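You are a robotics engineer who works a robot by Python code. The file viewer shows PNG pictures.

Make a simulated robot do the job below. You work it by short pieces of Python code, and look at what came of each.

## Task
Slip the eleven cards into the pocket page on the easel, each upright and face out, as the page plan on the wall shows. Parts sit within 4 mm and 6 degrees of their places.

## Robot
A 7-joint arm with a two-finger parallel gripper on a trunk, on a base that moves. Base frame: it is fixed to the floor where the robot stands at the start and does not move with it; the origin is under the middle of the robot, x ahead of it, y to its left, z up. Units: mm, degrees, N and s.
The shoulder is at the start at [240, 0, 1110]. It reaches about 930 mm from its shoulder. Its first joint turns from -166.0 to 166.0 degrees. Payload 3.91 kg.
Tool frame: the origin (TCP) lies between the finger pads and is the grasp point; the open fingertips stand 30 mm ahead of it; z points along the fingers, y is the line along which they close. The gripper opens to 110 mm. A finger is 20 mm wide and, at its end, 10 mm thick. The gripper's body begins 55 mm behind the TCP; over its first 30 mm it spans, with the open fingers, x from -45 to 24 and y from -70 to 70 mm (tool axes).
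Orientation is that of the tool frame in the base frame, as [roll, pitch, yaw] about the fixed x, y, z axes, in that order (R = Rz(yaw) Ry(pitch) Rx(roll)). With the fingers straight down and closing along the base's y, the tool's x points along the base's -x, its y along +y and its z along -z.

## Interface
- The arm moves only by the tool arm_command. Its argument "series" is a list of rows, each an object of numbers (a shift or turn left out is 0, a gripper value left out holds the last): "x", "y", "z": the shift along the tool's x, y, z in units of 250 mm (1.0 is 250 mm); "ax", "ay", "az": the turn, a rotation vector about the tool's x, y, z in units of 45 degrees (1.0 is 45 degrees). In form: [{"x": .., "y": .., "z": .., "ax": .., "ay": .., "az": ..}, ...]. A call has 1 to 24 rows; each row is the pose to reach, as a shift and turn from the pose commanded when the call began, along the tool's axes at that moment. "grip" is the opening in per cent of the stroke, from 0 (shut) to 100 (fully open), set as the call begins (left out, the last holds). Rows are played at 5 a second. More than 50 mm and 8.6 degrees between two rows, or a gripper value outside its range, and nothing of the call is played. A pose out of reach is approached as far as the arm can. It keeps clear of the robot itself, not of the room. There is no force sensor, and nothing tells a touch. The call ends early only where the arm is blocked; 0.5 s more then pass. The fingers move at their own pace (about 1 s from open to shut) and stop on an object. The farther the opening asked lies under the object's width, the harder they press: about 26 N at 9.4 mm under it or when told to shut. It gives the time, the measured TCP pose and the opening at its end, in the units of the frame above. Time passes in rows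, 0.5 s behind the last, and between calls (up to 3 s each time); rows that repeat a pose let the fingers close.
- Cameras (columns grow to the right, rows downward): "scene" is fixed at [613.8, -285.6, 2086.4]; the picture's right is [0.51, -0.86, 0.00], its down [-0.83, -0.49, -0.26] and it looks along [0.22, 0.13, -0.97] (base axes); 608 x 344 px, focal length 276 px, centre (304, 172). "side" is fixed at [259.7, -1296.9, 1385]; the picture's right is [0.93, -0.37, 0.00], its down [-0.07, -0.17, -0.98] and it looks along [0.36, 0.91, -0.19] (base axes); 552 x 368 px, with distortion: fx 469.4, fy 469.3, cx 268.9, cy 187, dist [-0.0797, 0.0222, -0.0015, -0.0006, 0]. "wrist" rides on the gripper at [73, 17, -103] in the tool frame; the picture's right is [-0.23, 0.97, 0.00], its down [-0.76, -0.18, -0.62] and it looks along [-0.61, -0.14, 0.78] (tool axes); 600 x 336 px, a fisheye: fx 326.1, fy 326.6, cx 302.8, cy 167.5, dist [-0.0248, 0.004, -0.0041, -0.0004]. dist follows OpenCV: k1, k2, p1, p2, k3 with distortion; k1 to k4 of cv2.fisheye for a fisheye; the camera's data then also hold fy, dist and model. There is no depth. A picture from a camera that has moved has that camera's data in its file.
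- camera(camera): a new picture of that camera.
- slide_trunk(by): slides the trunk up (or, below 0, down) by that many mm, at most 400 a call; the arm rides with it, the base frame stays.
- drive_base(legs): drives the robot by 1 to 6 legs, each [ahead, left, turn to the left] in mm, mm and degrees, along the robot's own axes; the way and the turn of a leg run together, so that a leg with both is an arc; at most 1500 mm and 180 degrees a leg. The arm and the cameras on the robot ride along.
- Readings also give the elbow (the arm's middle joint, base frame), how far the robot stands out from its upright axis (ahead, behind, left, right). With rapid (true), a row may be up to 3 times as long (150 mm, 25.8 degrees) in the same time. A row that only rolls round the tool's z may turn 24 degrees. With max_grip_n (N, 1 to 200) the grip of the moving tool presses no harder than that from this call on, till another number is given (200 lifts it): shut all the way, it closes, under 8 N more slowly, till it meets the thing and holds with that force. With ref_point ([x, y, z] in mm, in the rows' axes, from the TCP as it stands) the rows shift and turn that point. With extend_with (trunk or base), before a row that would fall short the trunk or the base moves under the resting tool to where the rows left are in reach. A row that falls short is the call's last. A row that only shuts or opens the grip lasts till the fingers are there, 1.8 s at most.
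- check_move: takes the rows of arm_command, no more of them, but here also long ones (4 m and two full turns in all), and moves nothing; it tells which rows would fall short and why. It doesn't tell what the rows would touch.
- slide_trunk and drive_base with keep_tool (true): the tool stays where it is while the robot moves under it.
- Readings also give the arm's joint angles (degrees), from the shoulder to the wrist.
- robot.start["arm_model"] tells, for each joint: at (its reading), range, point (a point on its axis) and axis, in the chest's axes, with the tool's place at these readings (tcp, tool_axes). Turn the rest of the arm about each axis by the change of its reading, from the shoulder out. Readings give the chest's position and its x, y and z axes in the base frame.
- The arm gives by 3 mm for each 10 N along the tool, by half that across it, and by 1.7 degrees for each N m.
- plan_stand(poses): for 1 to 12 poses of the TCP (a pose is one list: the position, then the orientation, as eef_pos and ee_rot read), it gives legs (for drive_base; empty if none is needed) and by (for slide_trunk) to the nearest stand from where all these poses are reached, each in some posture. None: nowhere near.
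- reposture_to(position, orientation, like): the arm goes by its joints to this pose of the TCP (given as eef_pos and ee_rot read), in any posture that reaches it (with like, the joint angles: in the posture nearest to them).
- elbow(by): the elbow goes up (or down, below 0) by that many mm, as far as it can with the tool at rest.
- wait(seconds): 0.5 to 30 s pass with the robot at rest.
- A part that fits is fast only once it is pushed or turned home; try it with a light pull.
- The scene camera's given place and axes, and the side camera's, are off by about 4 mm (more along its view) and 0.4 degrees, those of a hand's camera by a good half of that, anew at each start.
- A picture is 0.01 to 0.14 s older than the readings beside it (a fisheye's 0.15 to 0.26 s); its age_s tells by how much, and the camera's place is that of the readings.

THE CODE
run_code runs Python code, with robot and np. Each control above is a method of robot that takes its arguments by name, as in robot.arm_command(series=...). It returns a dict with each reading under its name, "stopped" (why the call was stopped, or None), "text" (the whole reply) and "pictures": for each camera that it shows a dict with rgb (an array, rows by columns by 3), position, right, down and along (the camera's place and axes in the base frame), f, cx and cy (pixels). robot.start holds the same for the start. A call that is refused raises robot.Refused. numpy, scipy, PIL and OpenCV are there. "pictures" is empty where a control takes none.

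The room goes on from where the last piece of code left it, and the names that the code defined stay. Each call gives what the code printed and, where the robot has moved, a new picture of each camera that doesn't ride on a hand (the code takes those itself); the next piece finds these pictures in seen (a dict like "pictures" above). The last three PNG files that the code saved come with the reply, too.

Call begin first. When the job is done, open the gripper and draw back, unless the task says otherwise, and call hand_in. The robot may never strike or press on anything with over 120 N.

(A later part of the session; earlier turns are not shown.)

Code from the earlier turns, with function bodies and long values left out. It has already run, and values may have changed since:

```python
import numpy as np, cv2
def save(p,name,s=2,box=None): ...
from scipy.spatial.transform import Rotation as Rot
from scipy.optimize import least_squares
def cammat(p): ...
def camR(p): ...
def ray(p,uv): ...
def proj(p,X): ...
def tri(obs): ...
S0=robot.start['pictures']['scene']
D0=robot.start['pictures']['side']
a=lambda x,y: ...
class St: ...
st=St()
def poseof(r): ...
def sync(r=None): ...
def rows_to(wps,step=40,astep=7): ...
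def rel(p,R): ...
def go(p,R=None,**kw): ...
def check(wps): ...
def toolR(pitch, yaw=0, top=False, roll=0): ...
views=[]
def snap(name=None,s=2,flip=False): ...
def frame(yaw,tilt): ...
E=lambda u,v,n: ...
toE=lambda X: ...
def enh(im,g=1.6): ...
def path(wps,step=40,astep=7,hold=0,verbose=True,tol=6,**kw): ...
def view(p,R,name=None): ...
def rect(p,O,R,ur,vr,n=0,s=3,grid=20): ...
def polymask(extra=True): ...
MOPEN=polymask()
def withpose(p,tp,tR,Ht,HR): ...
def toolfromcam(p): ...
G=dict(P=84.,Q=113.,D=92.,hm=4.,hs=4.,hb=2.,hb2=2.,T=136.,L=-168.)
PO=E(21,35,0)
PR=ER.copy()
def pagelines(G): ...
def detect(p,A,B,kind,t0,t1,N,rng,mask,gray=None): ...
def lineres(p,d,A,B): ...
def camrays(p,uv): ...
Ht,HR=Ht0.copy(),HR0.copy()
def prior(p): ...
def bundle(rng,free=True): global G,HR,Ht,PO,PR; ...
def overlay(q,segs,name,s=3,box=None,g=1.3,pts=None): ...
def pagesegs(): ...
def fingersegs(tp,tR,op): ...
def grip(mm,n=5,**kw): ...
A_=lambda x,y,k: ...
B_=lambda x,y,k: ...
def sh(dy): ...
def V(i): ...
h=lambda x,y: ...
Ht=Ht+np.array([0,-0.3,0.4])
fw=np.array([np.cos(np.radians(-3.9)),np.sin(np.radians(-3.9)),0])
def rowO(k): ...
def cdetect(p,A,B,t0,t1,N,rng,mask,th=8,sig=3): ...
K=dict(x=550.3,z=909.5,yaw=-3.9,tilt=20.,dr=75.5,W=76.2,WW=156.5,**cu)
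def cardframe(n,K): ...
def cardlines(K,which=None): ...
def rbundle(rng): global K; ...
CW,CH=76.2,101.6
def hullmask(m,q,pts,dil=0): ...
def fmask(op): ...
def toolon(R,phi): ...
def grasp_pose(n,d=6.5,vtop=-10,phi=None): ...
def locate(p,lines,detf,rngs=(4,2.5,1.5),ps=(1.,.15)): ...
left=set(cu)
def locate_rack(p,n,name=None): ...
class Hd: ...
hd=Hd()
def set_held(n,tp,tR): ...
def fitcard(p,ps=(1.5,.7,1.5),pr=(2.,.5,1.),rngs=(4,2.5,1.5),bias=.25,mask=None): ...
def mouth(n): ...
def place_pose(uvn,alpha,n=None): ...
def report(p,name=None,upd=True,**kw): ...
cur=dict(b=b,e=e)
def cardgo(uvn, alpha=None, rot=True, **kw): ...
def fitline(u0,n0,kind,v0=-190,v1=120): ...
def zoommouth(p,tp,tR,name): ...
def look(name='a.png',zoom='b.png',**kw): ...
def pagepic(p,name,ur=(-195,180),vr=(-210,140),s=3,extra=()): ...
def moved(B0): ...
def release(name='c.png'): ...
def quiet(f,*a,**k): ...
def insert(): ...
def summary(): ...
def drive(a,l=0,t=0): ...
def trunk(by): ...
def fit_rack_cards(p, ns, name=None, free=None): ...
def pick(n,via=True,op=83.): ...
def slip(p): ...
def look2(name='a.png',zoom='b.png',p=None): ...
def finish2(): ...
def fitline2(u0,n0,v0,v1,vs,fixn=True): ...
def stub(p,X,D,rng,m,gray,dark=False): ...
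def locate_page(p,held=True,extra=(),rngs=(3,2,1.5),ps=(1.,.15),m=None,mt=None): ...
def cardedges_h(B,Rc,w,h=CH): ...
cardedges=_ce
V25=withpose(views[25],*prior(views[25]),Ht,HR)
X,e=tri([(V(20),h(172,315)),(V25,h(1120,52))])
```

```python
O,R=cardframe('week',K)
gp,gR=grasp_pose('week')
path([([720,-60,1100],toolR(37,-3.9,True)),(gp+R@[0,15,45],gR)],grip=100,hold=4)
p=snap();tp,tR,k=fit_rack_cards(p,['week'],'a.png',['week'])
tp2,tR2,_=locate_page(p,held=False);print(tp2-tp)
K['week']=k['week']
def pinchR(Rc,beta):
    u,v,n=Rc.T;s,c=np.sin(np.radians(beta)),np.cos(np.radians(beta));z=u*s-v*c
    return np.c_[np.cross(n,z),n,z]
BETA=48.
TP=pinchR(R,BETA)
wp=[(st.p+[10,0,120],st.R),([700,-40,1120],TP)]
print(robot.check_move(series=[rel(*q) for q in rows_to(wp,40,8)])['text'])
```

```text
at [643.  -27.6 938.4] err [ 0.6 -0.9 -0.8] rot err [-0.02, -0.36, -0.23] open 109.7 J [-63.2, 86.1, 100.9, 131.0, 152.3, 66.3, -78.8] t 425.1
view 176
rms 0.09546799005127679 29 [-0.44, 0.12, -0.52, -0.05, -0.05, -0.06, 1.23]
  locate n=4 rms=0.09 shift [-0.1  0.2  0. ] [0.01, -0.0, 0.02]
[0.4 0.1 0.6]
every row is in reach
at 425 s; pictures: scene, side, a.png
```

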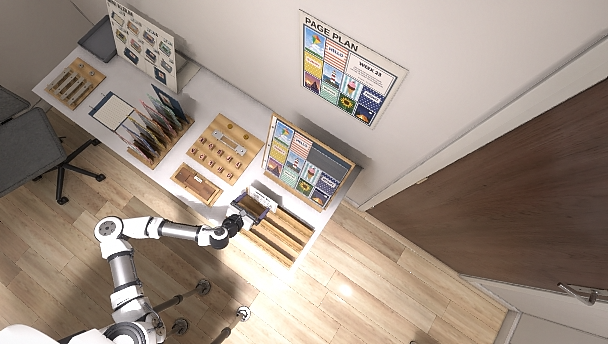

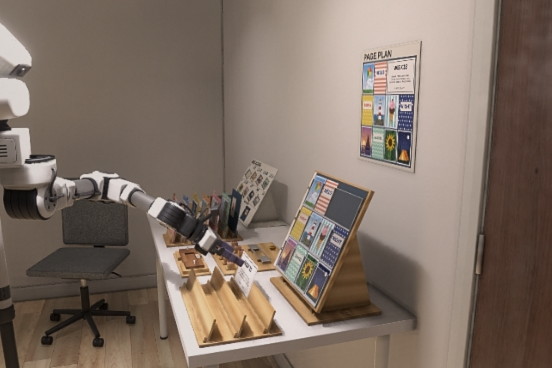

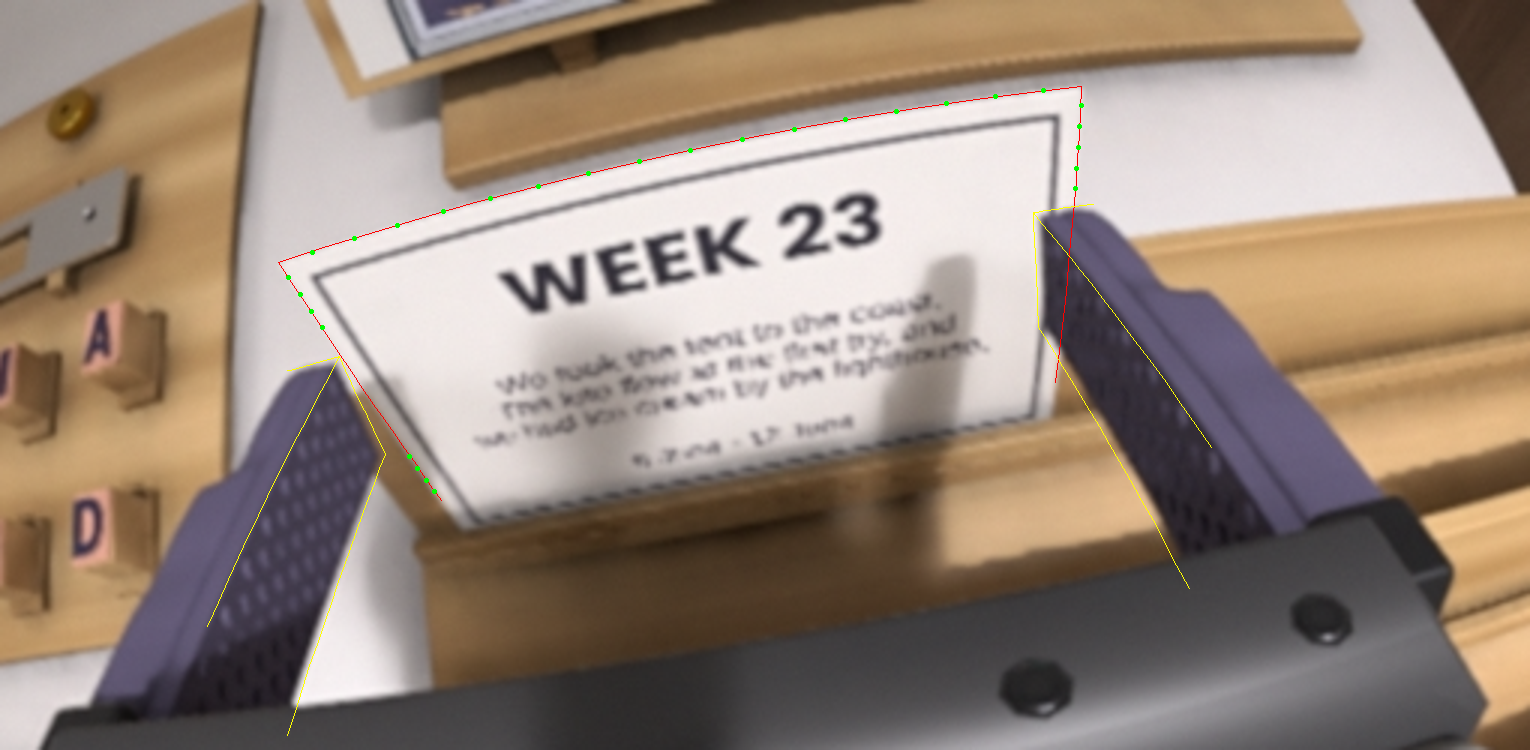

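```python
path(wp,step=35,astep=7,hold=2,grip=24/1.1)
print(st.last['elbow'])
r=robot.drive_base(legs=[[230,0,0]],keep_tool=True);print(r['text']);st.last=robot.wait(seconds=.5);sync()
save(robot.camera(camera='side')['pictures']['side'],'a.png',4,(100,60,360,260))
```

```text
at [ 699.8  -39.4 1118.7] err [-0.2  0.6 -1.3] rot err [-0.15, -0.08, -0.14] open 58.6 J [-39.3, 88.5, 69.4, 62.7, 48.7, 100.8, 49.9] t 429.6
[422.6, 201.3, 1147.1]
clock: 434.8
eef_pos: [693.2, -38.1, 1119.3]
ee_rot: [151.4, -44.4, -73.0]
opening: 23.9
joint angles: [-69.3, 79.6, 66.5, 118.0, 44.0, 88.0, 28.3]
elbow: [497.8, 322.5, 1088.9]
trunk travel left (down, up): [-658.0, 24.0]
robot x, y, heading: [106.2, 0.2, -0.0]
stands out: [703.0, 340.0, 399.0, 340.0]
chest position: [245.4, 0.9, 1143.9]
chest axes: [[1.0, 0.0026, 0.0003], [-0.0026, 1.0, -0.0001], [-0.0003, 0.0, 1.0]]
at 435 s; pictures: scene, side, a.png
```

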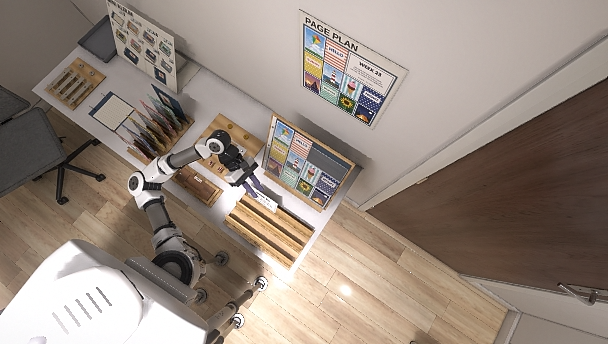

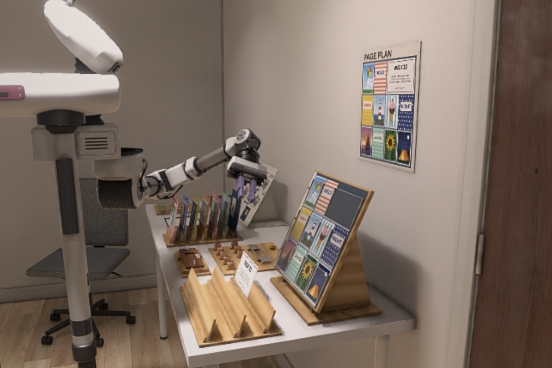

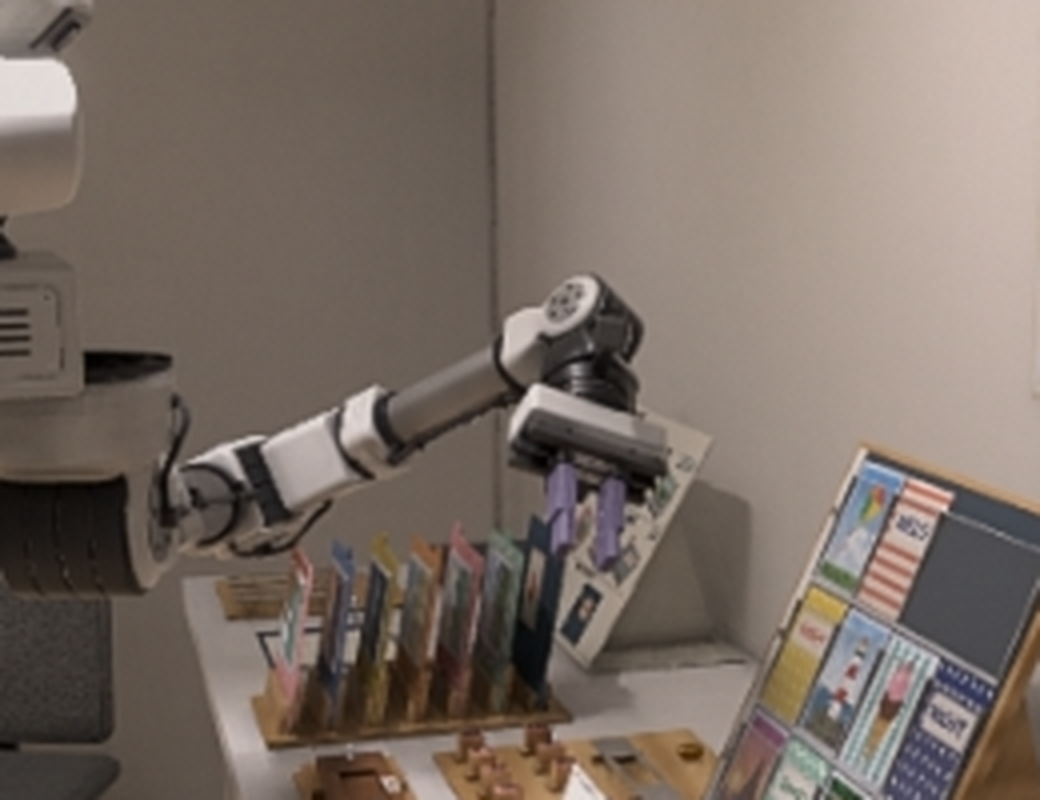

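```python
r=robot.elbow(by=80);st.last=robot.wait(seconds=.5);sync();print(r['elbow'],r['joint angles'])
O,R=cardframe('week',K);TP=pinchR(R,BETA)
gpW=O+R@[-3,-15,0.5]-TP@[0,0,30]
hd.n='week';hd.w=156.4;hd.B=TP.T@(O+R@[0,-CH,.9]-gpW);hd.R=TP.T@R
ALW=9.
wps=[(gpW+R@[0,45,0],TP),(gpW,TP),(gpW+R@[0,60,3],TP),(gpW+[0,0,260],TP),place_pose([0,10,50],ALW),place_pose([0,8,4],ALW),place_pose([0,-38,2],4.5)]
print(check(wps))
for w in wps[-3:]: print(w[0],'wrist',w[0]-w[1][:,2]*205,(w[0]-w[1][:,2]*205)@fw,'housing f',max((w[0]+w[1]@[x,y,z])@fw for x in (-45,24) for y in (-70,70) for z in (-55,-110)))
go(gpW+R@[0,45,0],TP,step=25,hold=4);print(st.last['elbow'])
p=snap();q=withpose(p,*prior(p),Ht,HR)
overlay(q,cardedges(O+R@[0,-CH,0],R,156.4)+fingersegs(*prior(p),p['open']),'a.png',2.5,g=1)
```

```text
[475.1, 337.0, 1177.4] [-74.1, 94.6, 75.5, 117.7, 32.6, 78.6, 40.2]
every row is in reach
[ 918.5 -190.9 1262.3] wrist [ 966.4  -41.4 1394.2] 966.9575077337114 housing f 1021.7222049092557
[ 959.2 -193.6 1241.1] wrist [1007.2  -44.2 1373. ] 1007.8248984244395 housing f 1062.5895955999836
[ 949.6 -193.  1195.9] wrist [1007.7  -44.2 1324.4] 1008.4222105912802 housing f 1058.059748140354
at [725.3  -9.7 957.4] err [ 0.3 -1.5 -0.9] rot err [-0.05, -0.05, -0.04] open 23.9 J [-73.9, 82.6, 93.2, 111.8, 48.2, 76.6, 53.1] t 439.3
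[478.3, 334.6, 1094.7]
view 177
at 439 s; pictures: scene, side, a.png
```

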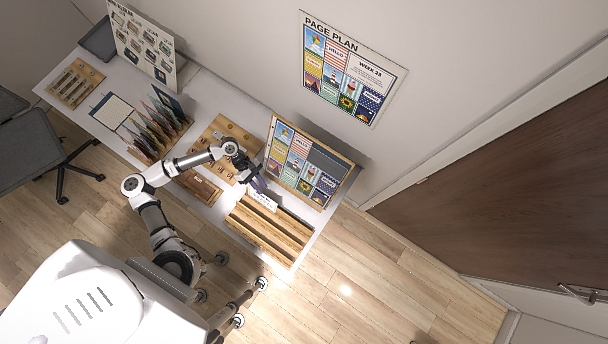

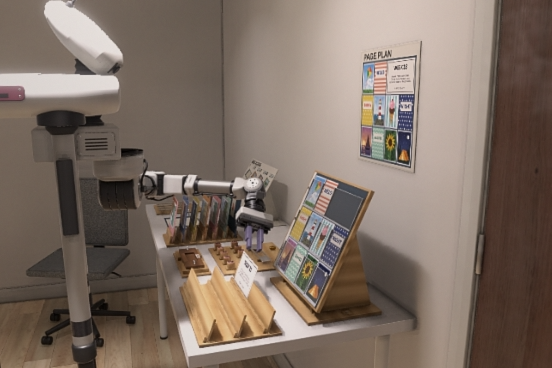

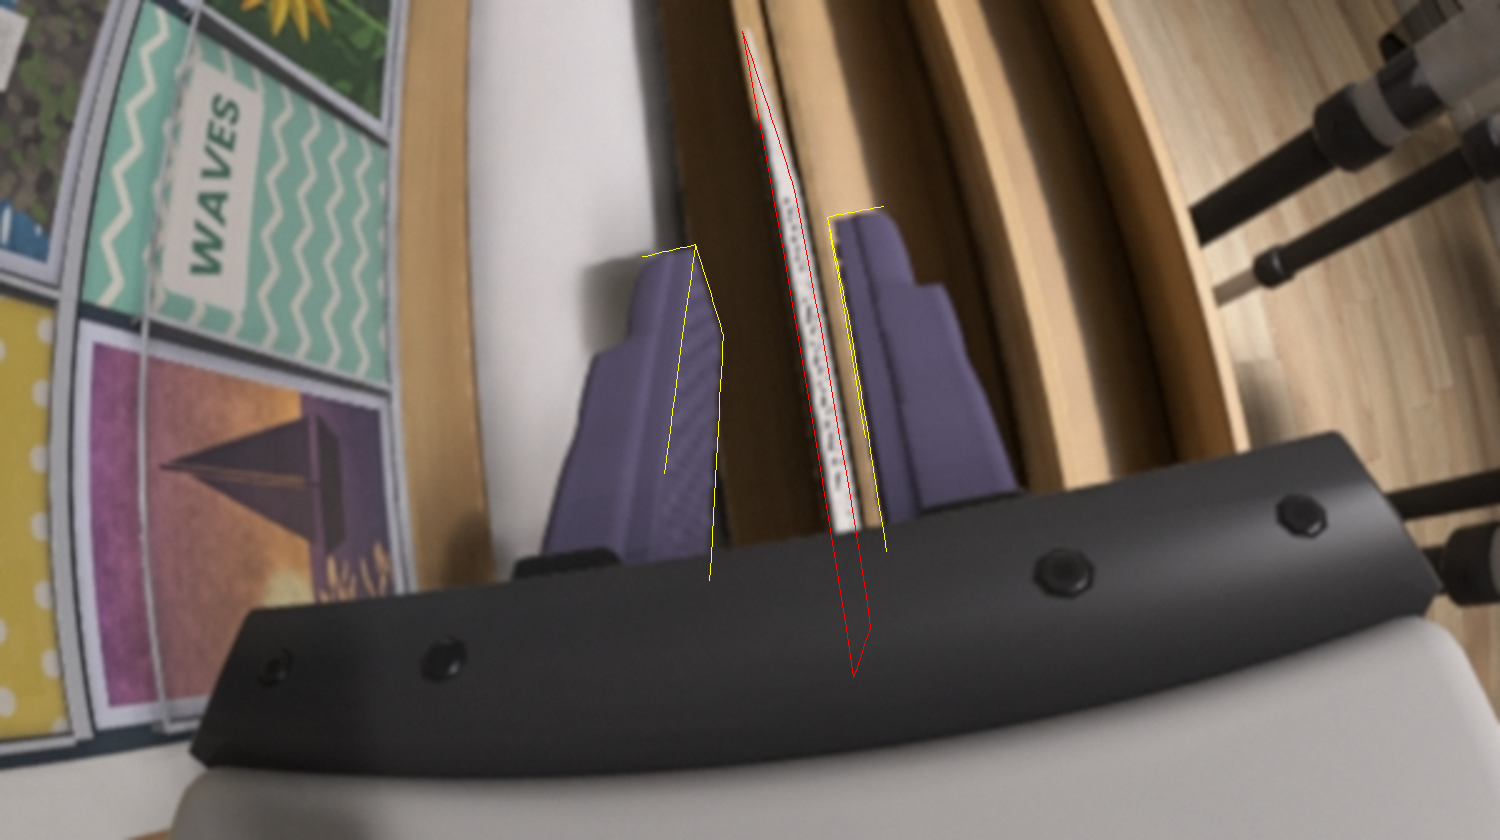

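```python
for ut in (-15,-3,10,20):
    g=O+R@[ut,-15,.5]-TP@[0,0,30];q=withpose(p,g,TP,Ht,HR)
    print(ut,proj(q,[O+R@[78.2,0,0],O+R@[78.2,-CH,0],g+TP@[10,0,30],g+TP@[10,10,30],O+R@[78.2,-CH-10,0]]).round().tolist())
gpW=O+R@[-3,-15,0.5]-TP@[0,0,30]
off=prior(p)[0]-st.p;print(off@R)
go(gpW-off,TP,step=8,hold=4)
p=snap();q=withpose(p,*prior(p),Ht,HR);print((prior(p)[0]-gpW)@R)
overlay(q,cardedges(O+R@[0,-CH,0],R,156.4)+fingersegs(*prior(p),p['open']),'a.png',5,(220,0,420,220),g=1)
```

```text
-15 [[276.0, -49.0], [306.0, 39.0], [304.0, 92.0], [326.0, 87.0], [308.0, 45.0]]
-3 [[279.0, -36.0], [309.0, 51.0], [304.0, 92.0], [326.0, 87.0], [310.0, 57.0]]
10 [[282.0, -20.0], [311.0, 65.0], [304.0, 92.0], [326.0, 87.0], [313.0, 70.0]]
20 [[284.0, -6.0], [313.0, 76.0], [304.0, 92.0], [326.0, 87.0], [315.0, 81.0]]
[ 1.7  0.1 -0.7]
at [708.4  -6.7 917.7] err [-0.6 -1.3  1.5] rot err [-0.05, -0.05, -0.04] open 23.9 J [-76.5, 79.7, 97.9, 113.7, 52.2, 74.7, 55.3] t 441.4
view 178
[0.4 0.8 1.8]
at 441 s; pictures: scene, side, a.png
```

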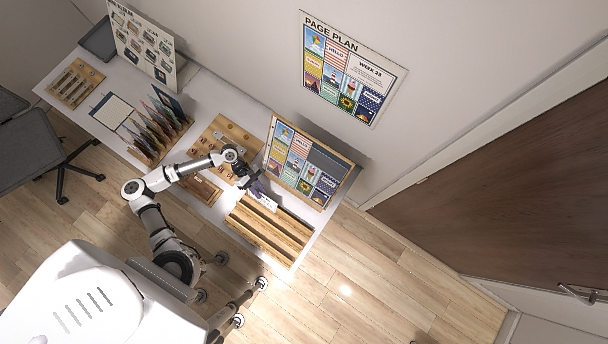

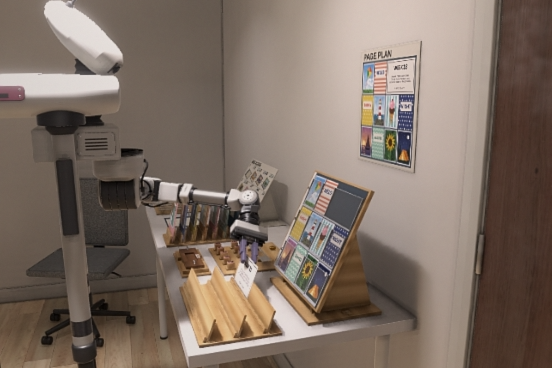

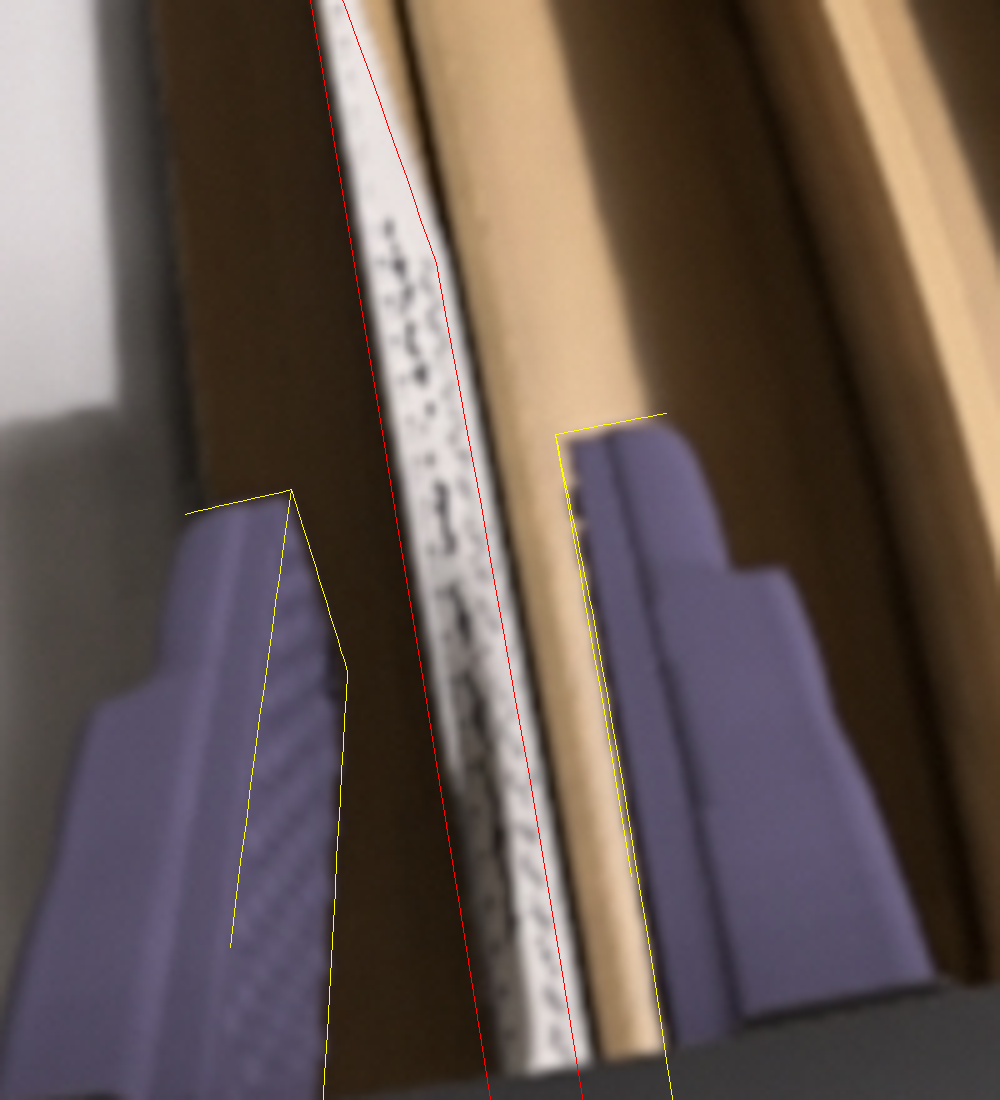

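```python
pg=p
r=grip(0,n=10,max_grip_n=12)
p1=snap()
tp,tR=prior(p1);tp=(tp+prior(pg)[0])/2
hd.R=TP.T@R; hd.B=TP.T@(O+R@[0,-CH,0]-tp); hd.B[1]=0.4; print(hd.B)
left.discard('week')
go(st.p+R@[0,25,0.5],step=6,hold=3);p2=snap()
save(np.hstack([p1['rgb'][:220,240:400],p2['rgb'][:220,240:400]]),'a.png',4)
```

```text
opening 0.8 None
view 179
[-63.2   0.4  90.4]
at [717.8  -7.5 940.3] err [ 0.7 -1.6  0.4] rot err [-0.05, -0.05, -0.04] open 0.8 J [-75.3, 81.2, 95.1, 112.9, 50.0, 76.0, 54.0] t 450.1
view 180
at 450 s; pictures: scene, side, a.png
```

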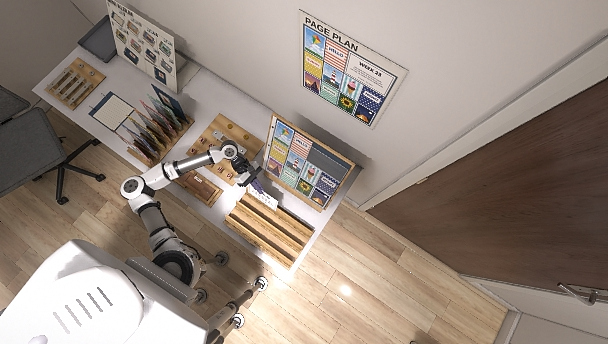

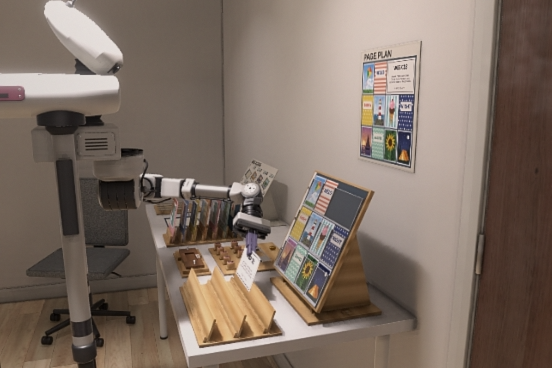

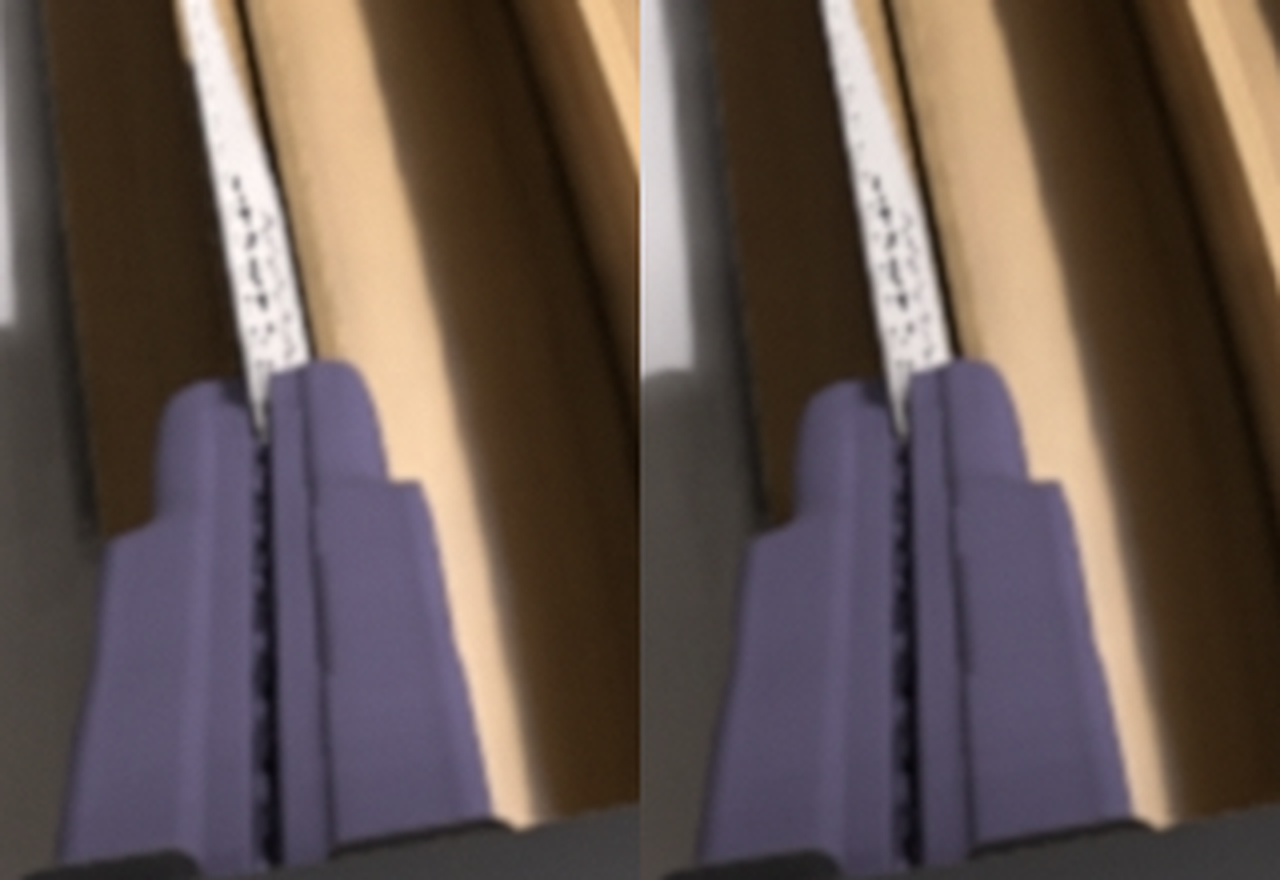

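```python
pref=p2
P1,T1=place_pose([0,10,40],ALW)
path([(st.p+R@[0,30,3],st.R),(st.p+[0,0,230],st.R),(P1+PR@[0,0,50],T1)],step=25,verbose=False)
go(P1,T1,step=12,hold=4);print(st.last['elbow'],st.last['chest position'])
p=snap();q=withpose(p,*prior(p),Ht,HR);tp,tR=prior(p)
save(enh(p['rgb'],1.3),'a.png',2.5)
overlay(q,pagesegs()+[(a,b_,'cyan') for a,b_ in cardedges(tp+tR@hd.B,tR@hd.R,hd.w)],'b.png',5,(150,0,420,200),g=1.3)
save(robot.camera(camera='side')['pictures']['side'],'c.png',4,(200,20,460,260))
```

```text
at [ 927.  -192.5 1259.3] err [-0.7 -0.6  0.5] rot err [0.33, -0.08, 0.08] open 0.8 J [-23.4, 108.6, 78.3, 52.0, 34.1, 92.8, 44.5] t 456.8
[669.8, 106.6, 1263.4] [246.0, 0.4, 1139.3]
view 181
at 457 s; pictures: scene, side, a.png, b.png, c.png
```

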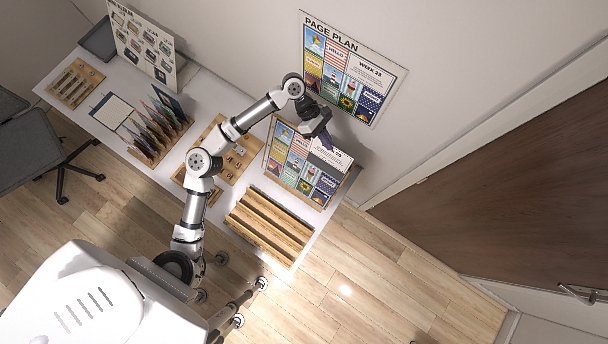

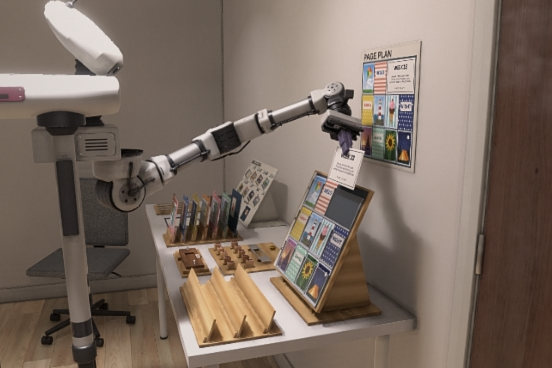

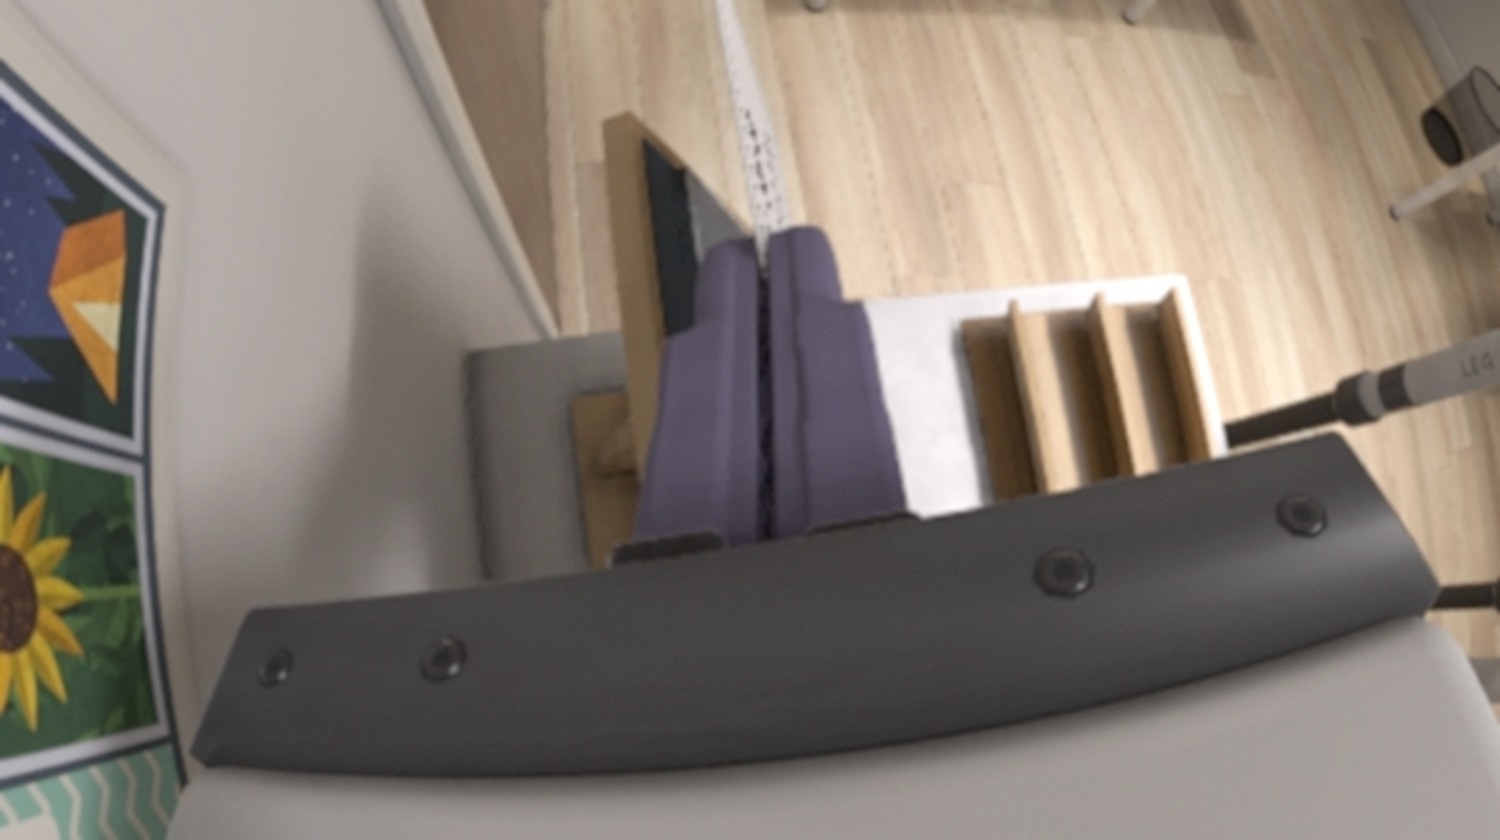

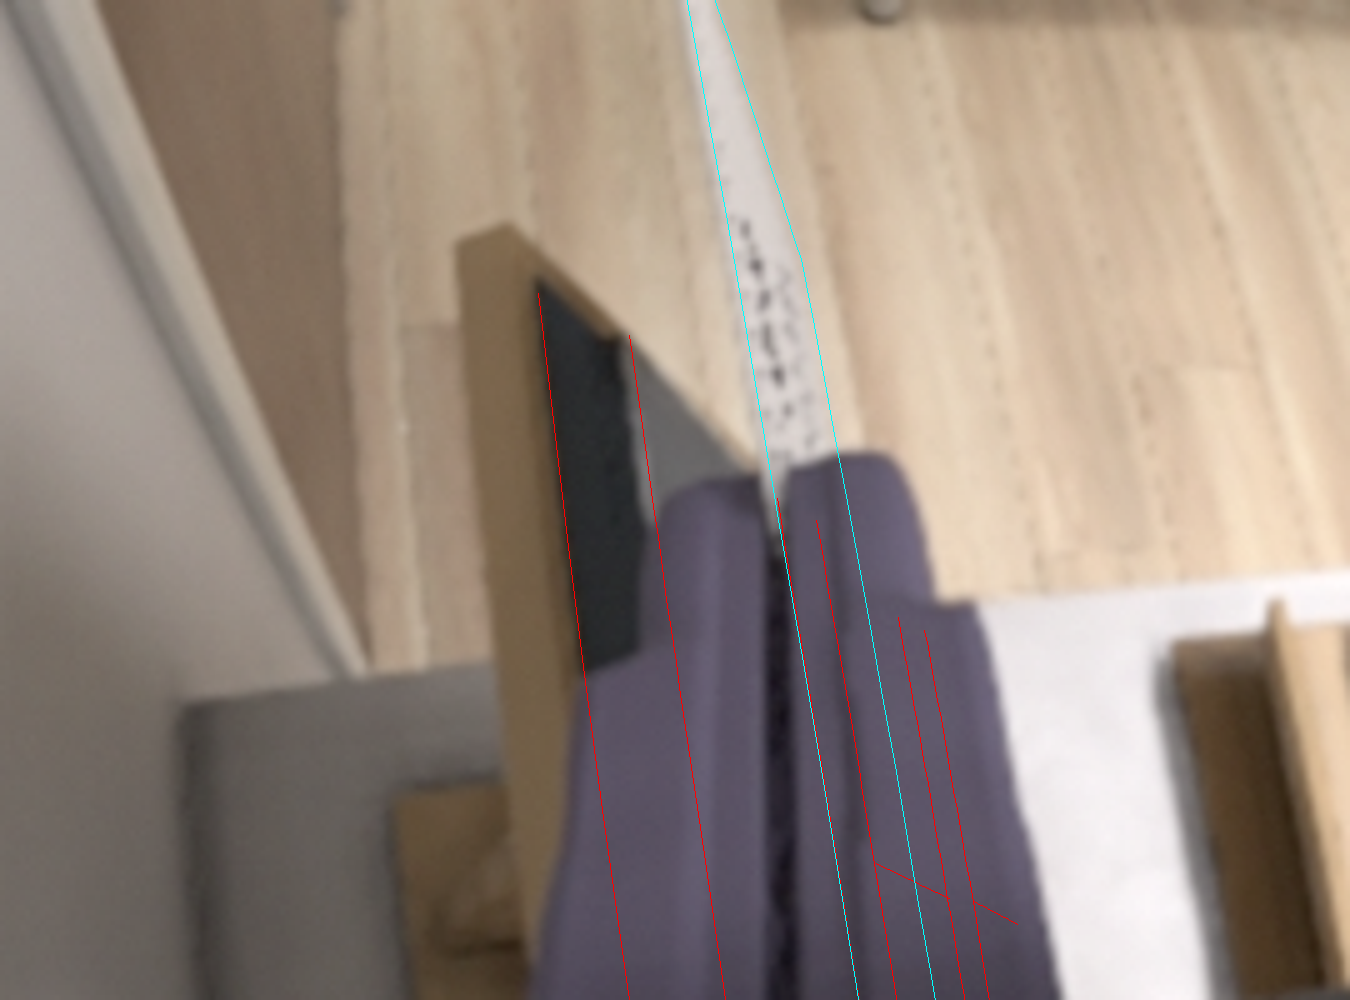

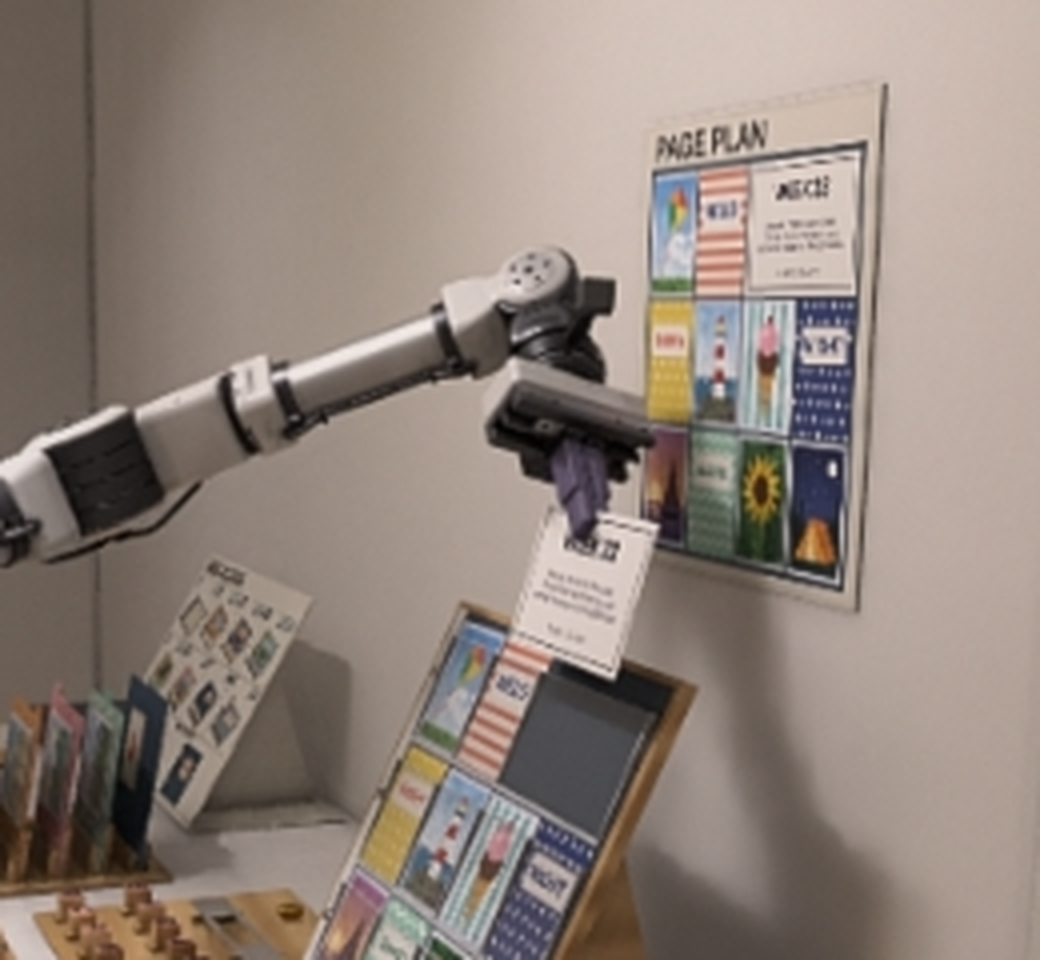

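```python
P1,T1=place_pose([-55,0,14],ALW)
go(P1,T1,step=10,hold=4)
p=snap();q=withpose(p,*prior(p),Ht,HR);tp,tR=prior(p)
overlay(q,[],'a.png',7,(230,0,400,130),g=1.3)
overlay(q,pagesegs()+[(a,b_,'cyan') for a,b_ in cardedges(tp+tR@hd.B,tR@hd.R,hd.w)],'b.png',7,(230,0,400,130),g=1.3)
```

```text
at [ 949.1 -139.3 1240.4] err [-1.6 -1.   1.6] rot err [0.33, -0.08, 0.08] open 0.8 J [-24.4, 106.6, 78.7, 45.6, 35.6, 98.2, 50.4] t 459.1
view 182
at 459 s; pictures: scene, side, a.png, b.png
```

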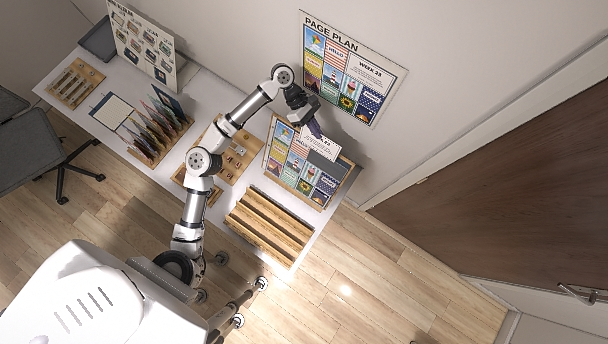

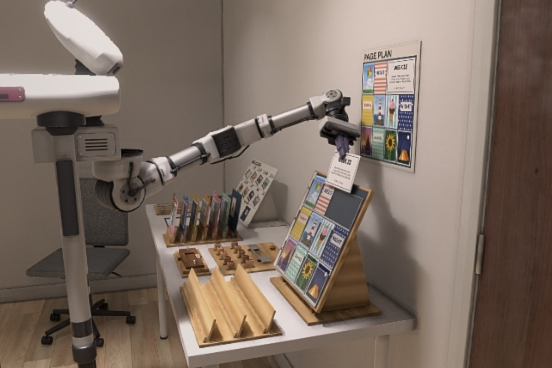

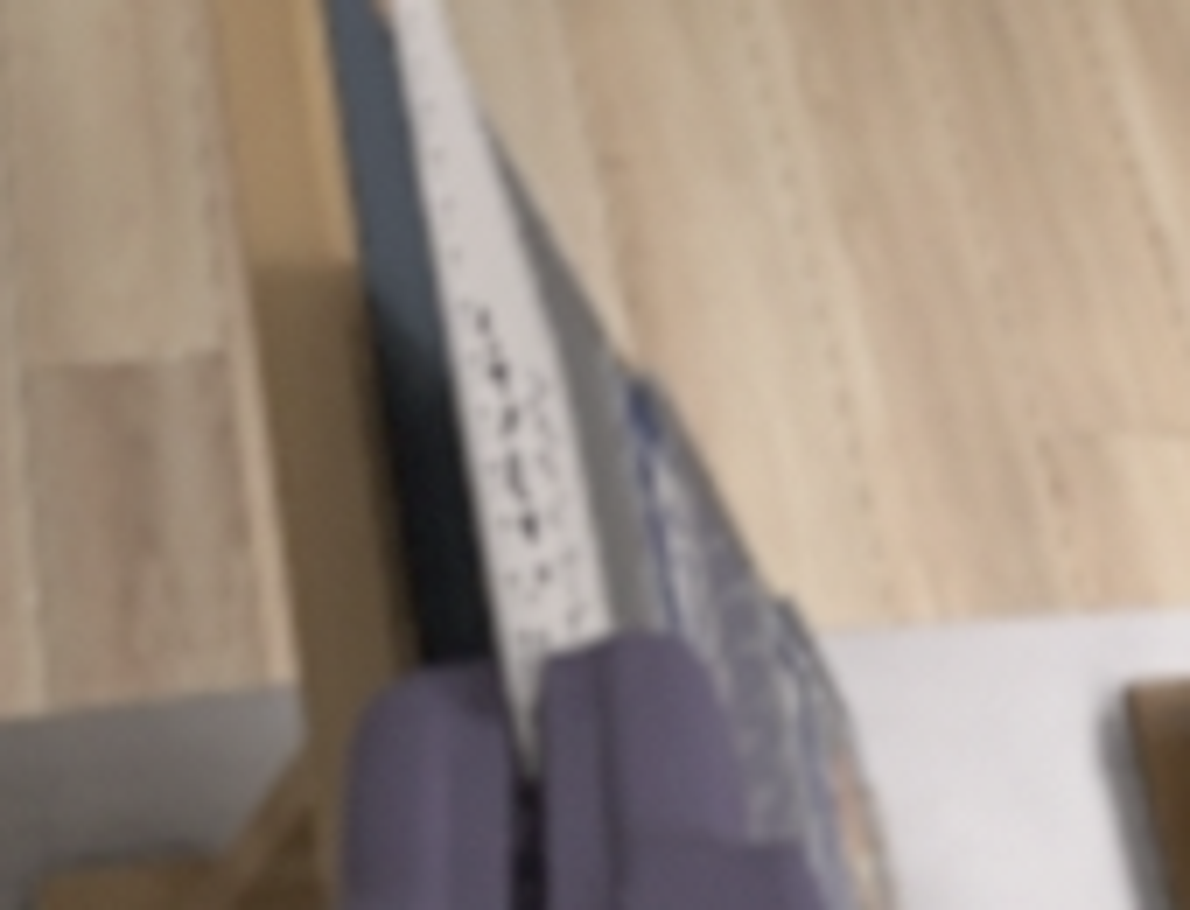

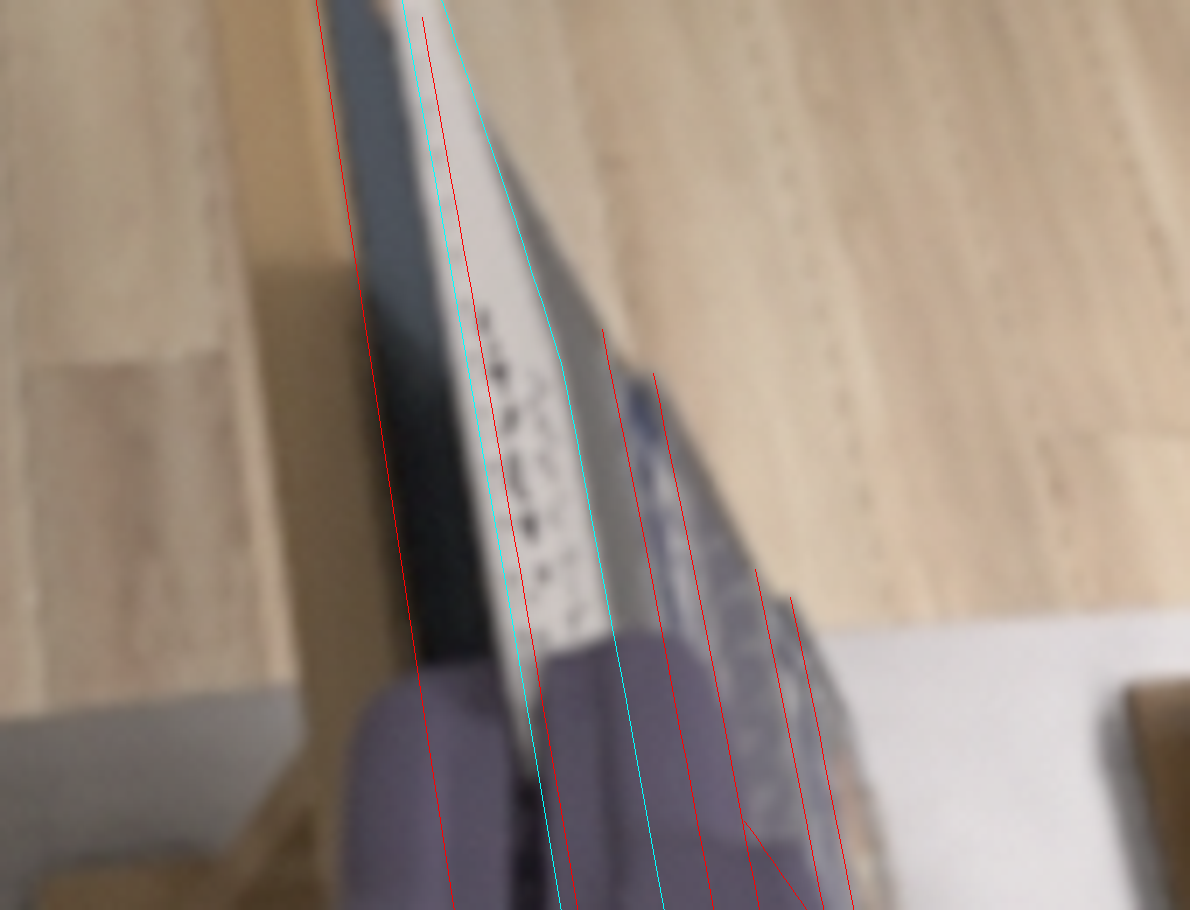

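```python
q0=withpose(p,np.zeros(3),np.eye(3),Ht,HR);MF=fmask(0.8)
def kink(p,tr=(.04,.45),tb=(.83,.985)):
    e=cardedges(hd.B,hd.R,hd.w);ns=[]
    for (A,B),(t0,t1) in ((e[1],tr),(e[0],tb)):
        o=cdetect(q0|{'rgb':p['rgb']},A,B,t0,t1,30,2.5,None,8);d=ray(q0,o);n=np.linalg.svd(d)[2][-1];ns.append(n)
        print('   edge',len(o),'rms px',round(float(np.std(d@n)*326),2),'offset px',round(float(np.mean(lineres(q0,d,A,B))),2))
    d=np.cross(*ns);d*=np.sign(d@q0['along']);d/=np.linalg.norm(d)
    C=hd.B+hd.R@[hd.w/2,0,0];L=np.linalg.norm(C-q0['position']);dd=(q0['position']+d*L-C)@hd.R
    print(' corner px',proj(q0,q0['position']+d*L),'model',proj(q0,C),'diff in card axes',np.round(dd,2).tolist());return dd
for i in (182,180,179,181): print(i);kink(views[i])
def fithline(v0,n0,vs,u0=-180,u1=165,fix=None):
    x=np.array([v0,n0],float)
    for rng in (3,1.5):
        ob=[]
        for q in vs:
            A,B=PO+PR@[u0,*x],PO+PR@[u1,*x];o=cdetect(q,A,B,0,1,30,rng,MOPEN,th=4)
            if len(o)>3: ob.append((q,np.atleast_2d(ray(q,o))))
        f=lambda x:np.r_[np.concatenate([lineres(q,d,PO+PR@[u0,*x],PO+PR@[u1,*x]) for q,d in ob]),[] if fix is None else (x[0]-fix)*50]
        s=least_squares(f,x,loss='cauchy',f_scale=.4);x=s.x
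    print(np.round(x,2).tolist(),len(s.fun),np.median(abs(s.fun))*1.48);return x
TF=fithline(138.5,-1,[V(i) for i in (19,20,21,22,23)],fix=None)
TB=fithline(138.5,-13,[V(i) for i in (4,5,24)],fix=138.5)
```

```text
182
   edge 30 rms px 0.1 offset px -0.41
   edge 30 rms px 0.04 offset px -0.28
 corner px [309.5  51.3] model [309.9  51.5] diff in card axes [0.23, 0.15, -0.23]
180
   edge 27 rms px 0.81 offset px 0.82
   edge 30 rms px 0.02 offset px 0.15
 corner px [308.4  43.7] model [309.9  51.5] diff in card axes [5.54, 3.26, 0.27]
179
   edge 30 rms px 0.16 offset px 0.4
   edge 30 rms px 0.04 offset px -0.41
 corner px [310.6  57.7] model [309.9  51.5] diff in card axes [-4.37, -2.43, -0.48]
181
   edge 30 rms px 0.08 offset px -1.24
   edge 2 rms px 0.0 offset px -0.77
 corner px [310.7  60. ] model [309.9  51.5] diff in card axes [-6.01, -3.3, -0.82]
[136.18, -0.37] 44 0.129150109159975
Traceback (most recent call last):
  File "code73", line 23, in <module>
    TB=fithline(138.5,-13,[V(i) for i in (4,5,24)],fix=138.5)
  File "code73", line 20, in fithline
    s=least_squares(f,x,loss='cauchy',f_scale=.4);x=s.x
  File "code73", line 19, in <lambda>
    f=lambda x:np.r_[np.concatenate([lineres(q,d,PO+PR@[u0,*x],PO+PR@[u1,*x]) for q,d in ob]),[] if fix is None else (x[0]-fix)*50]
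                     ~~~~~~~~~~~~~~^^^^^^^^^^^^^^^^^^^^^^^^^^^^^^^^^^^^^^^^^^^^^^^^^^^^^^^^^^
ValueError: need at least one array to concatenate
at 459 s; pictures: none, as the robot has not moved
```

```python
def hit(q,uv,ax,val):
    o=(q['position']-PO)@PR;d=ray(q,uv)@PR;return o+d*(val-o[ax])/d[ax]
print(hit(V(5),h(600,73),1,136.5),hit(V(5),h(600,100),1,136.5),hit(V(4),h(300,67),1,136.5),hit(V(5),h(106,249),1,136.5))
q=withpose(views[181],*prior(views[181]),Ht,HR)
z=lambda x,y:(150+(x+.5)/5-.5,(y+.5)/5-.5)
print(hit(q,z(456,244),1,136.5),hit(q,z(510,222),1,136.5),hit(q,z(538,276),1,130.5),hit(q,z(626,336),1,108))
```

```text
[-15.8 136.5 -11.3] [-17.  136.5  -4.3] [-103.9  136.5  -14.4] [-184.3  136.5  -10.1]
[171.2 136.5 -10.9] [171.6 136.5  -1. ] [163.7 130.5   0.2] [160.6 108.    5.5]
at 459 s; pictures: none, as the robot has not moved
```

```python
TB=fithline(136.5,-11,[V(i) for i in (4,5,24)],fix=136.5)
W_=lambda *a:PO+PR@np.array(a,float)
VT=136.5;NB=TB[1]
BL=[(W_(100,VT,NB),W_(172.3,VT,NB),.35,.95,16),(W_(172.3,VT,NB),W_(172.3,VT,-1),.25,.75,8),(W_(172.3,VT,-1.04),W_(172.3,-110,-1.04),.0,1,60)]
def locW(p,name='a.png',box=(245,15,365,110),s=11):
    m=np.ones((336,600),np.uint8);m[:2]=0;qq=withpose(p,np.zeros(3),np.eye(3),Ht,HR)
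    hullmask(m,qq,[e[0] for e in cardedges(hd.B,hd.R,hd.w)]+[e[0]-hd.R[:,2] for e in cardedges(hd.B,hd.R,hd.w)],0)
    m&=(MF|(np.arange(336)[:,None]<80).astype(np.uint8))
    tp,tR,uv=locate(p,BL[:2],lambda q,l,rng:cdetect(q,l[0],l[1],l[2],l[3],l[4],rng,m,4),rngs=(3,1.5),ps=(.8,.12))
    b=(tp+tR@hd.B-PO)@PR-mouth('week');e=Rot.from_matrix(PR.T@tR@hd.R).as_rotvec(degrees=True);cur['b'],cur['e']=b,e
    t0,r0=prior(p);cs=[np.round((tp+tR@(hd.B+hd.R@[u,0,0])-PO)@PR-mouth('week'),1).tolist() for u in (-78.2,78.2)]
    print('  card bottom',np.round(b,2).tolist(),'rot',np.round(e,2).tolist(),'corners',cs,'by reading',(t0+r0@hd.B-PO)@PR-mouth('week'))
    Q=G['Q'];S=[(l[0],l[1]) for l in BL]+[(W_(100,Q,6.2),W_(161.3,Q,6.2),'yellow'),(W_(161.3,Q,6.2),W_(161.3,Q-89,3),'yellow'),(W_(160.5,Q,6.2),W_(160.5,Q,1.1),'yellow')]
    S+=[(a,b_,'cyan') for a,b_ in cardedges(tp+tR@hd.B,tR@hd.R,hd.w)]
    q=withpose(p,tp,tR,Ht,HR);overlay(q,S,name,s,box,g=1.2,pts=uv);overlay(q,[],'b.png',s,box,g=1.2)
P1,T1=place_pose([0,10,11],ALW)
path([(st.p+PR@[30,10,0],T1),(P1,T1)],step=8,hold=4)
p=snap();locW(p)
```

```text
[136.5, -11.0] 51 0.2643028522843146
at [ 952.6 -194.5 1246.7] err [-1.3 -0.9  0.1] rot err [0.35, -0.14, 0.15] open 0.8 J [-17.2, 107.4, 79.3, 40.9, 36.8, 96.8, 48.5] t 461.6
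view 183
  locate n=24 rms=0.07 shift [ 0.7 -0.7  0.3] [-0.04, -0.02, 0.0]
  card bottom [1.33, 10.43, 10.61] rot [9.15, 0.28, -0.18] corners [[-76.9, 10.6, 11.0], [79.5, 10.2, 10.2]] by reading [ 0.7  9.8 11.2]
at 462 s; pictures: scene, side, a.png, b.png
```

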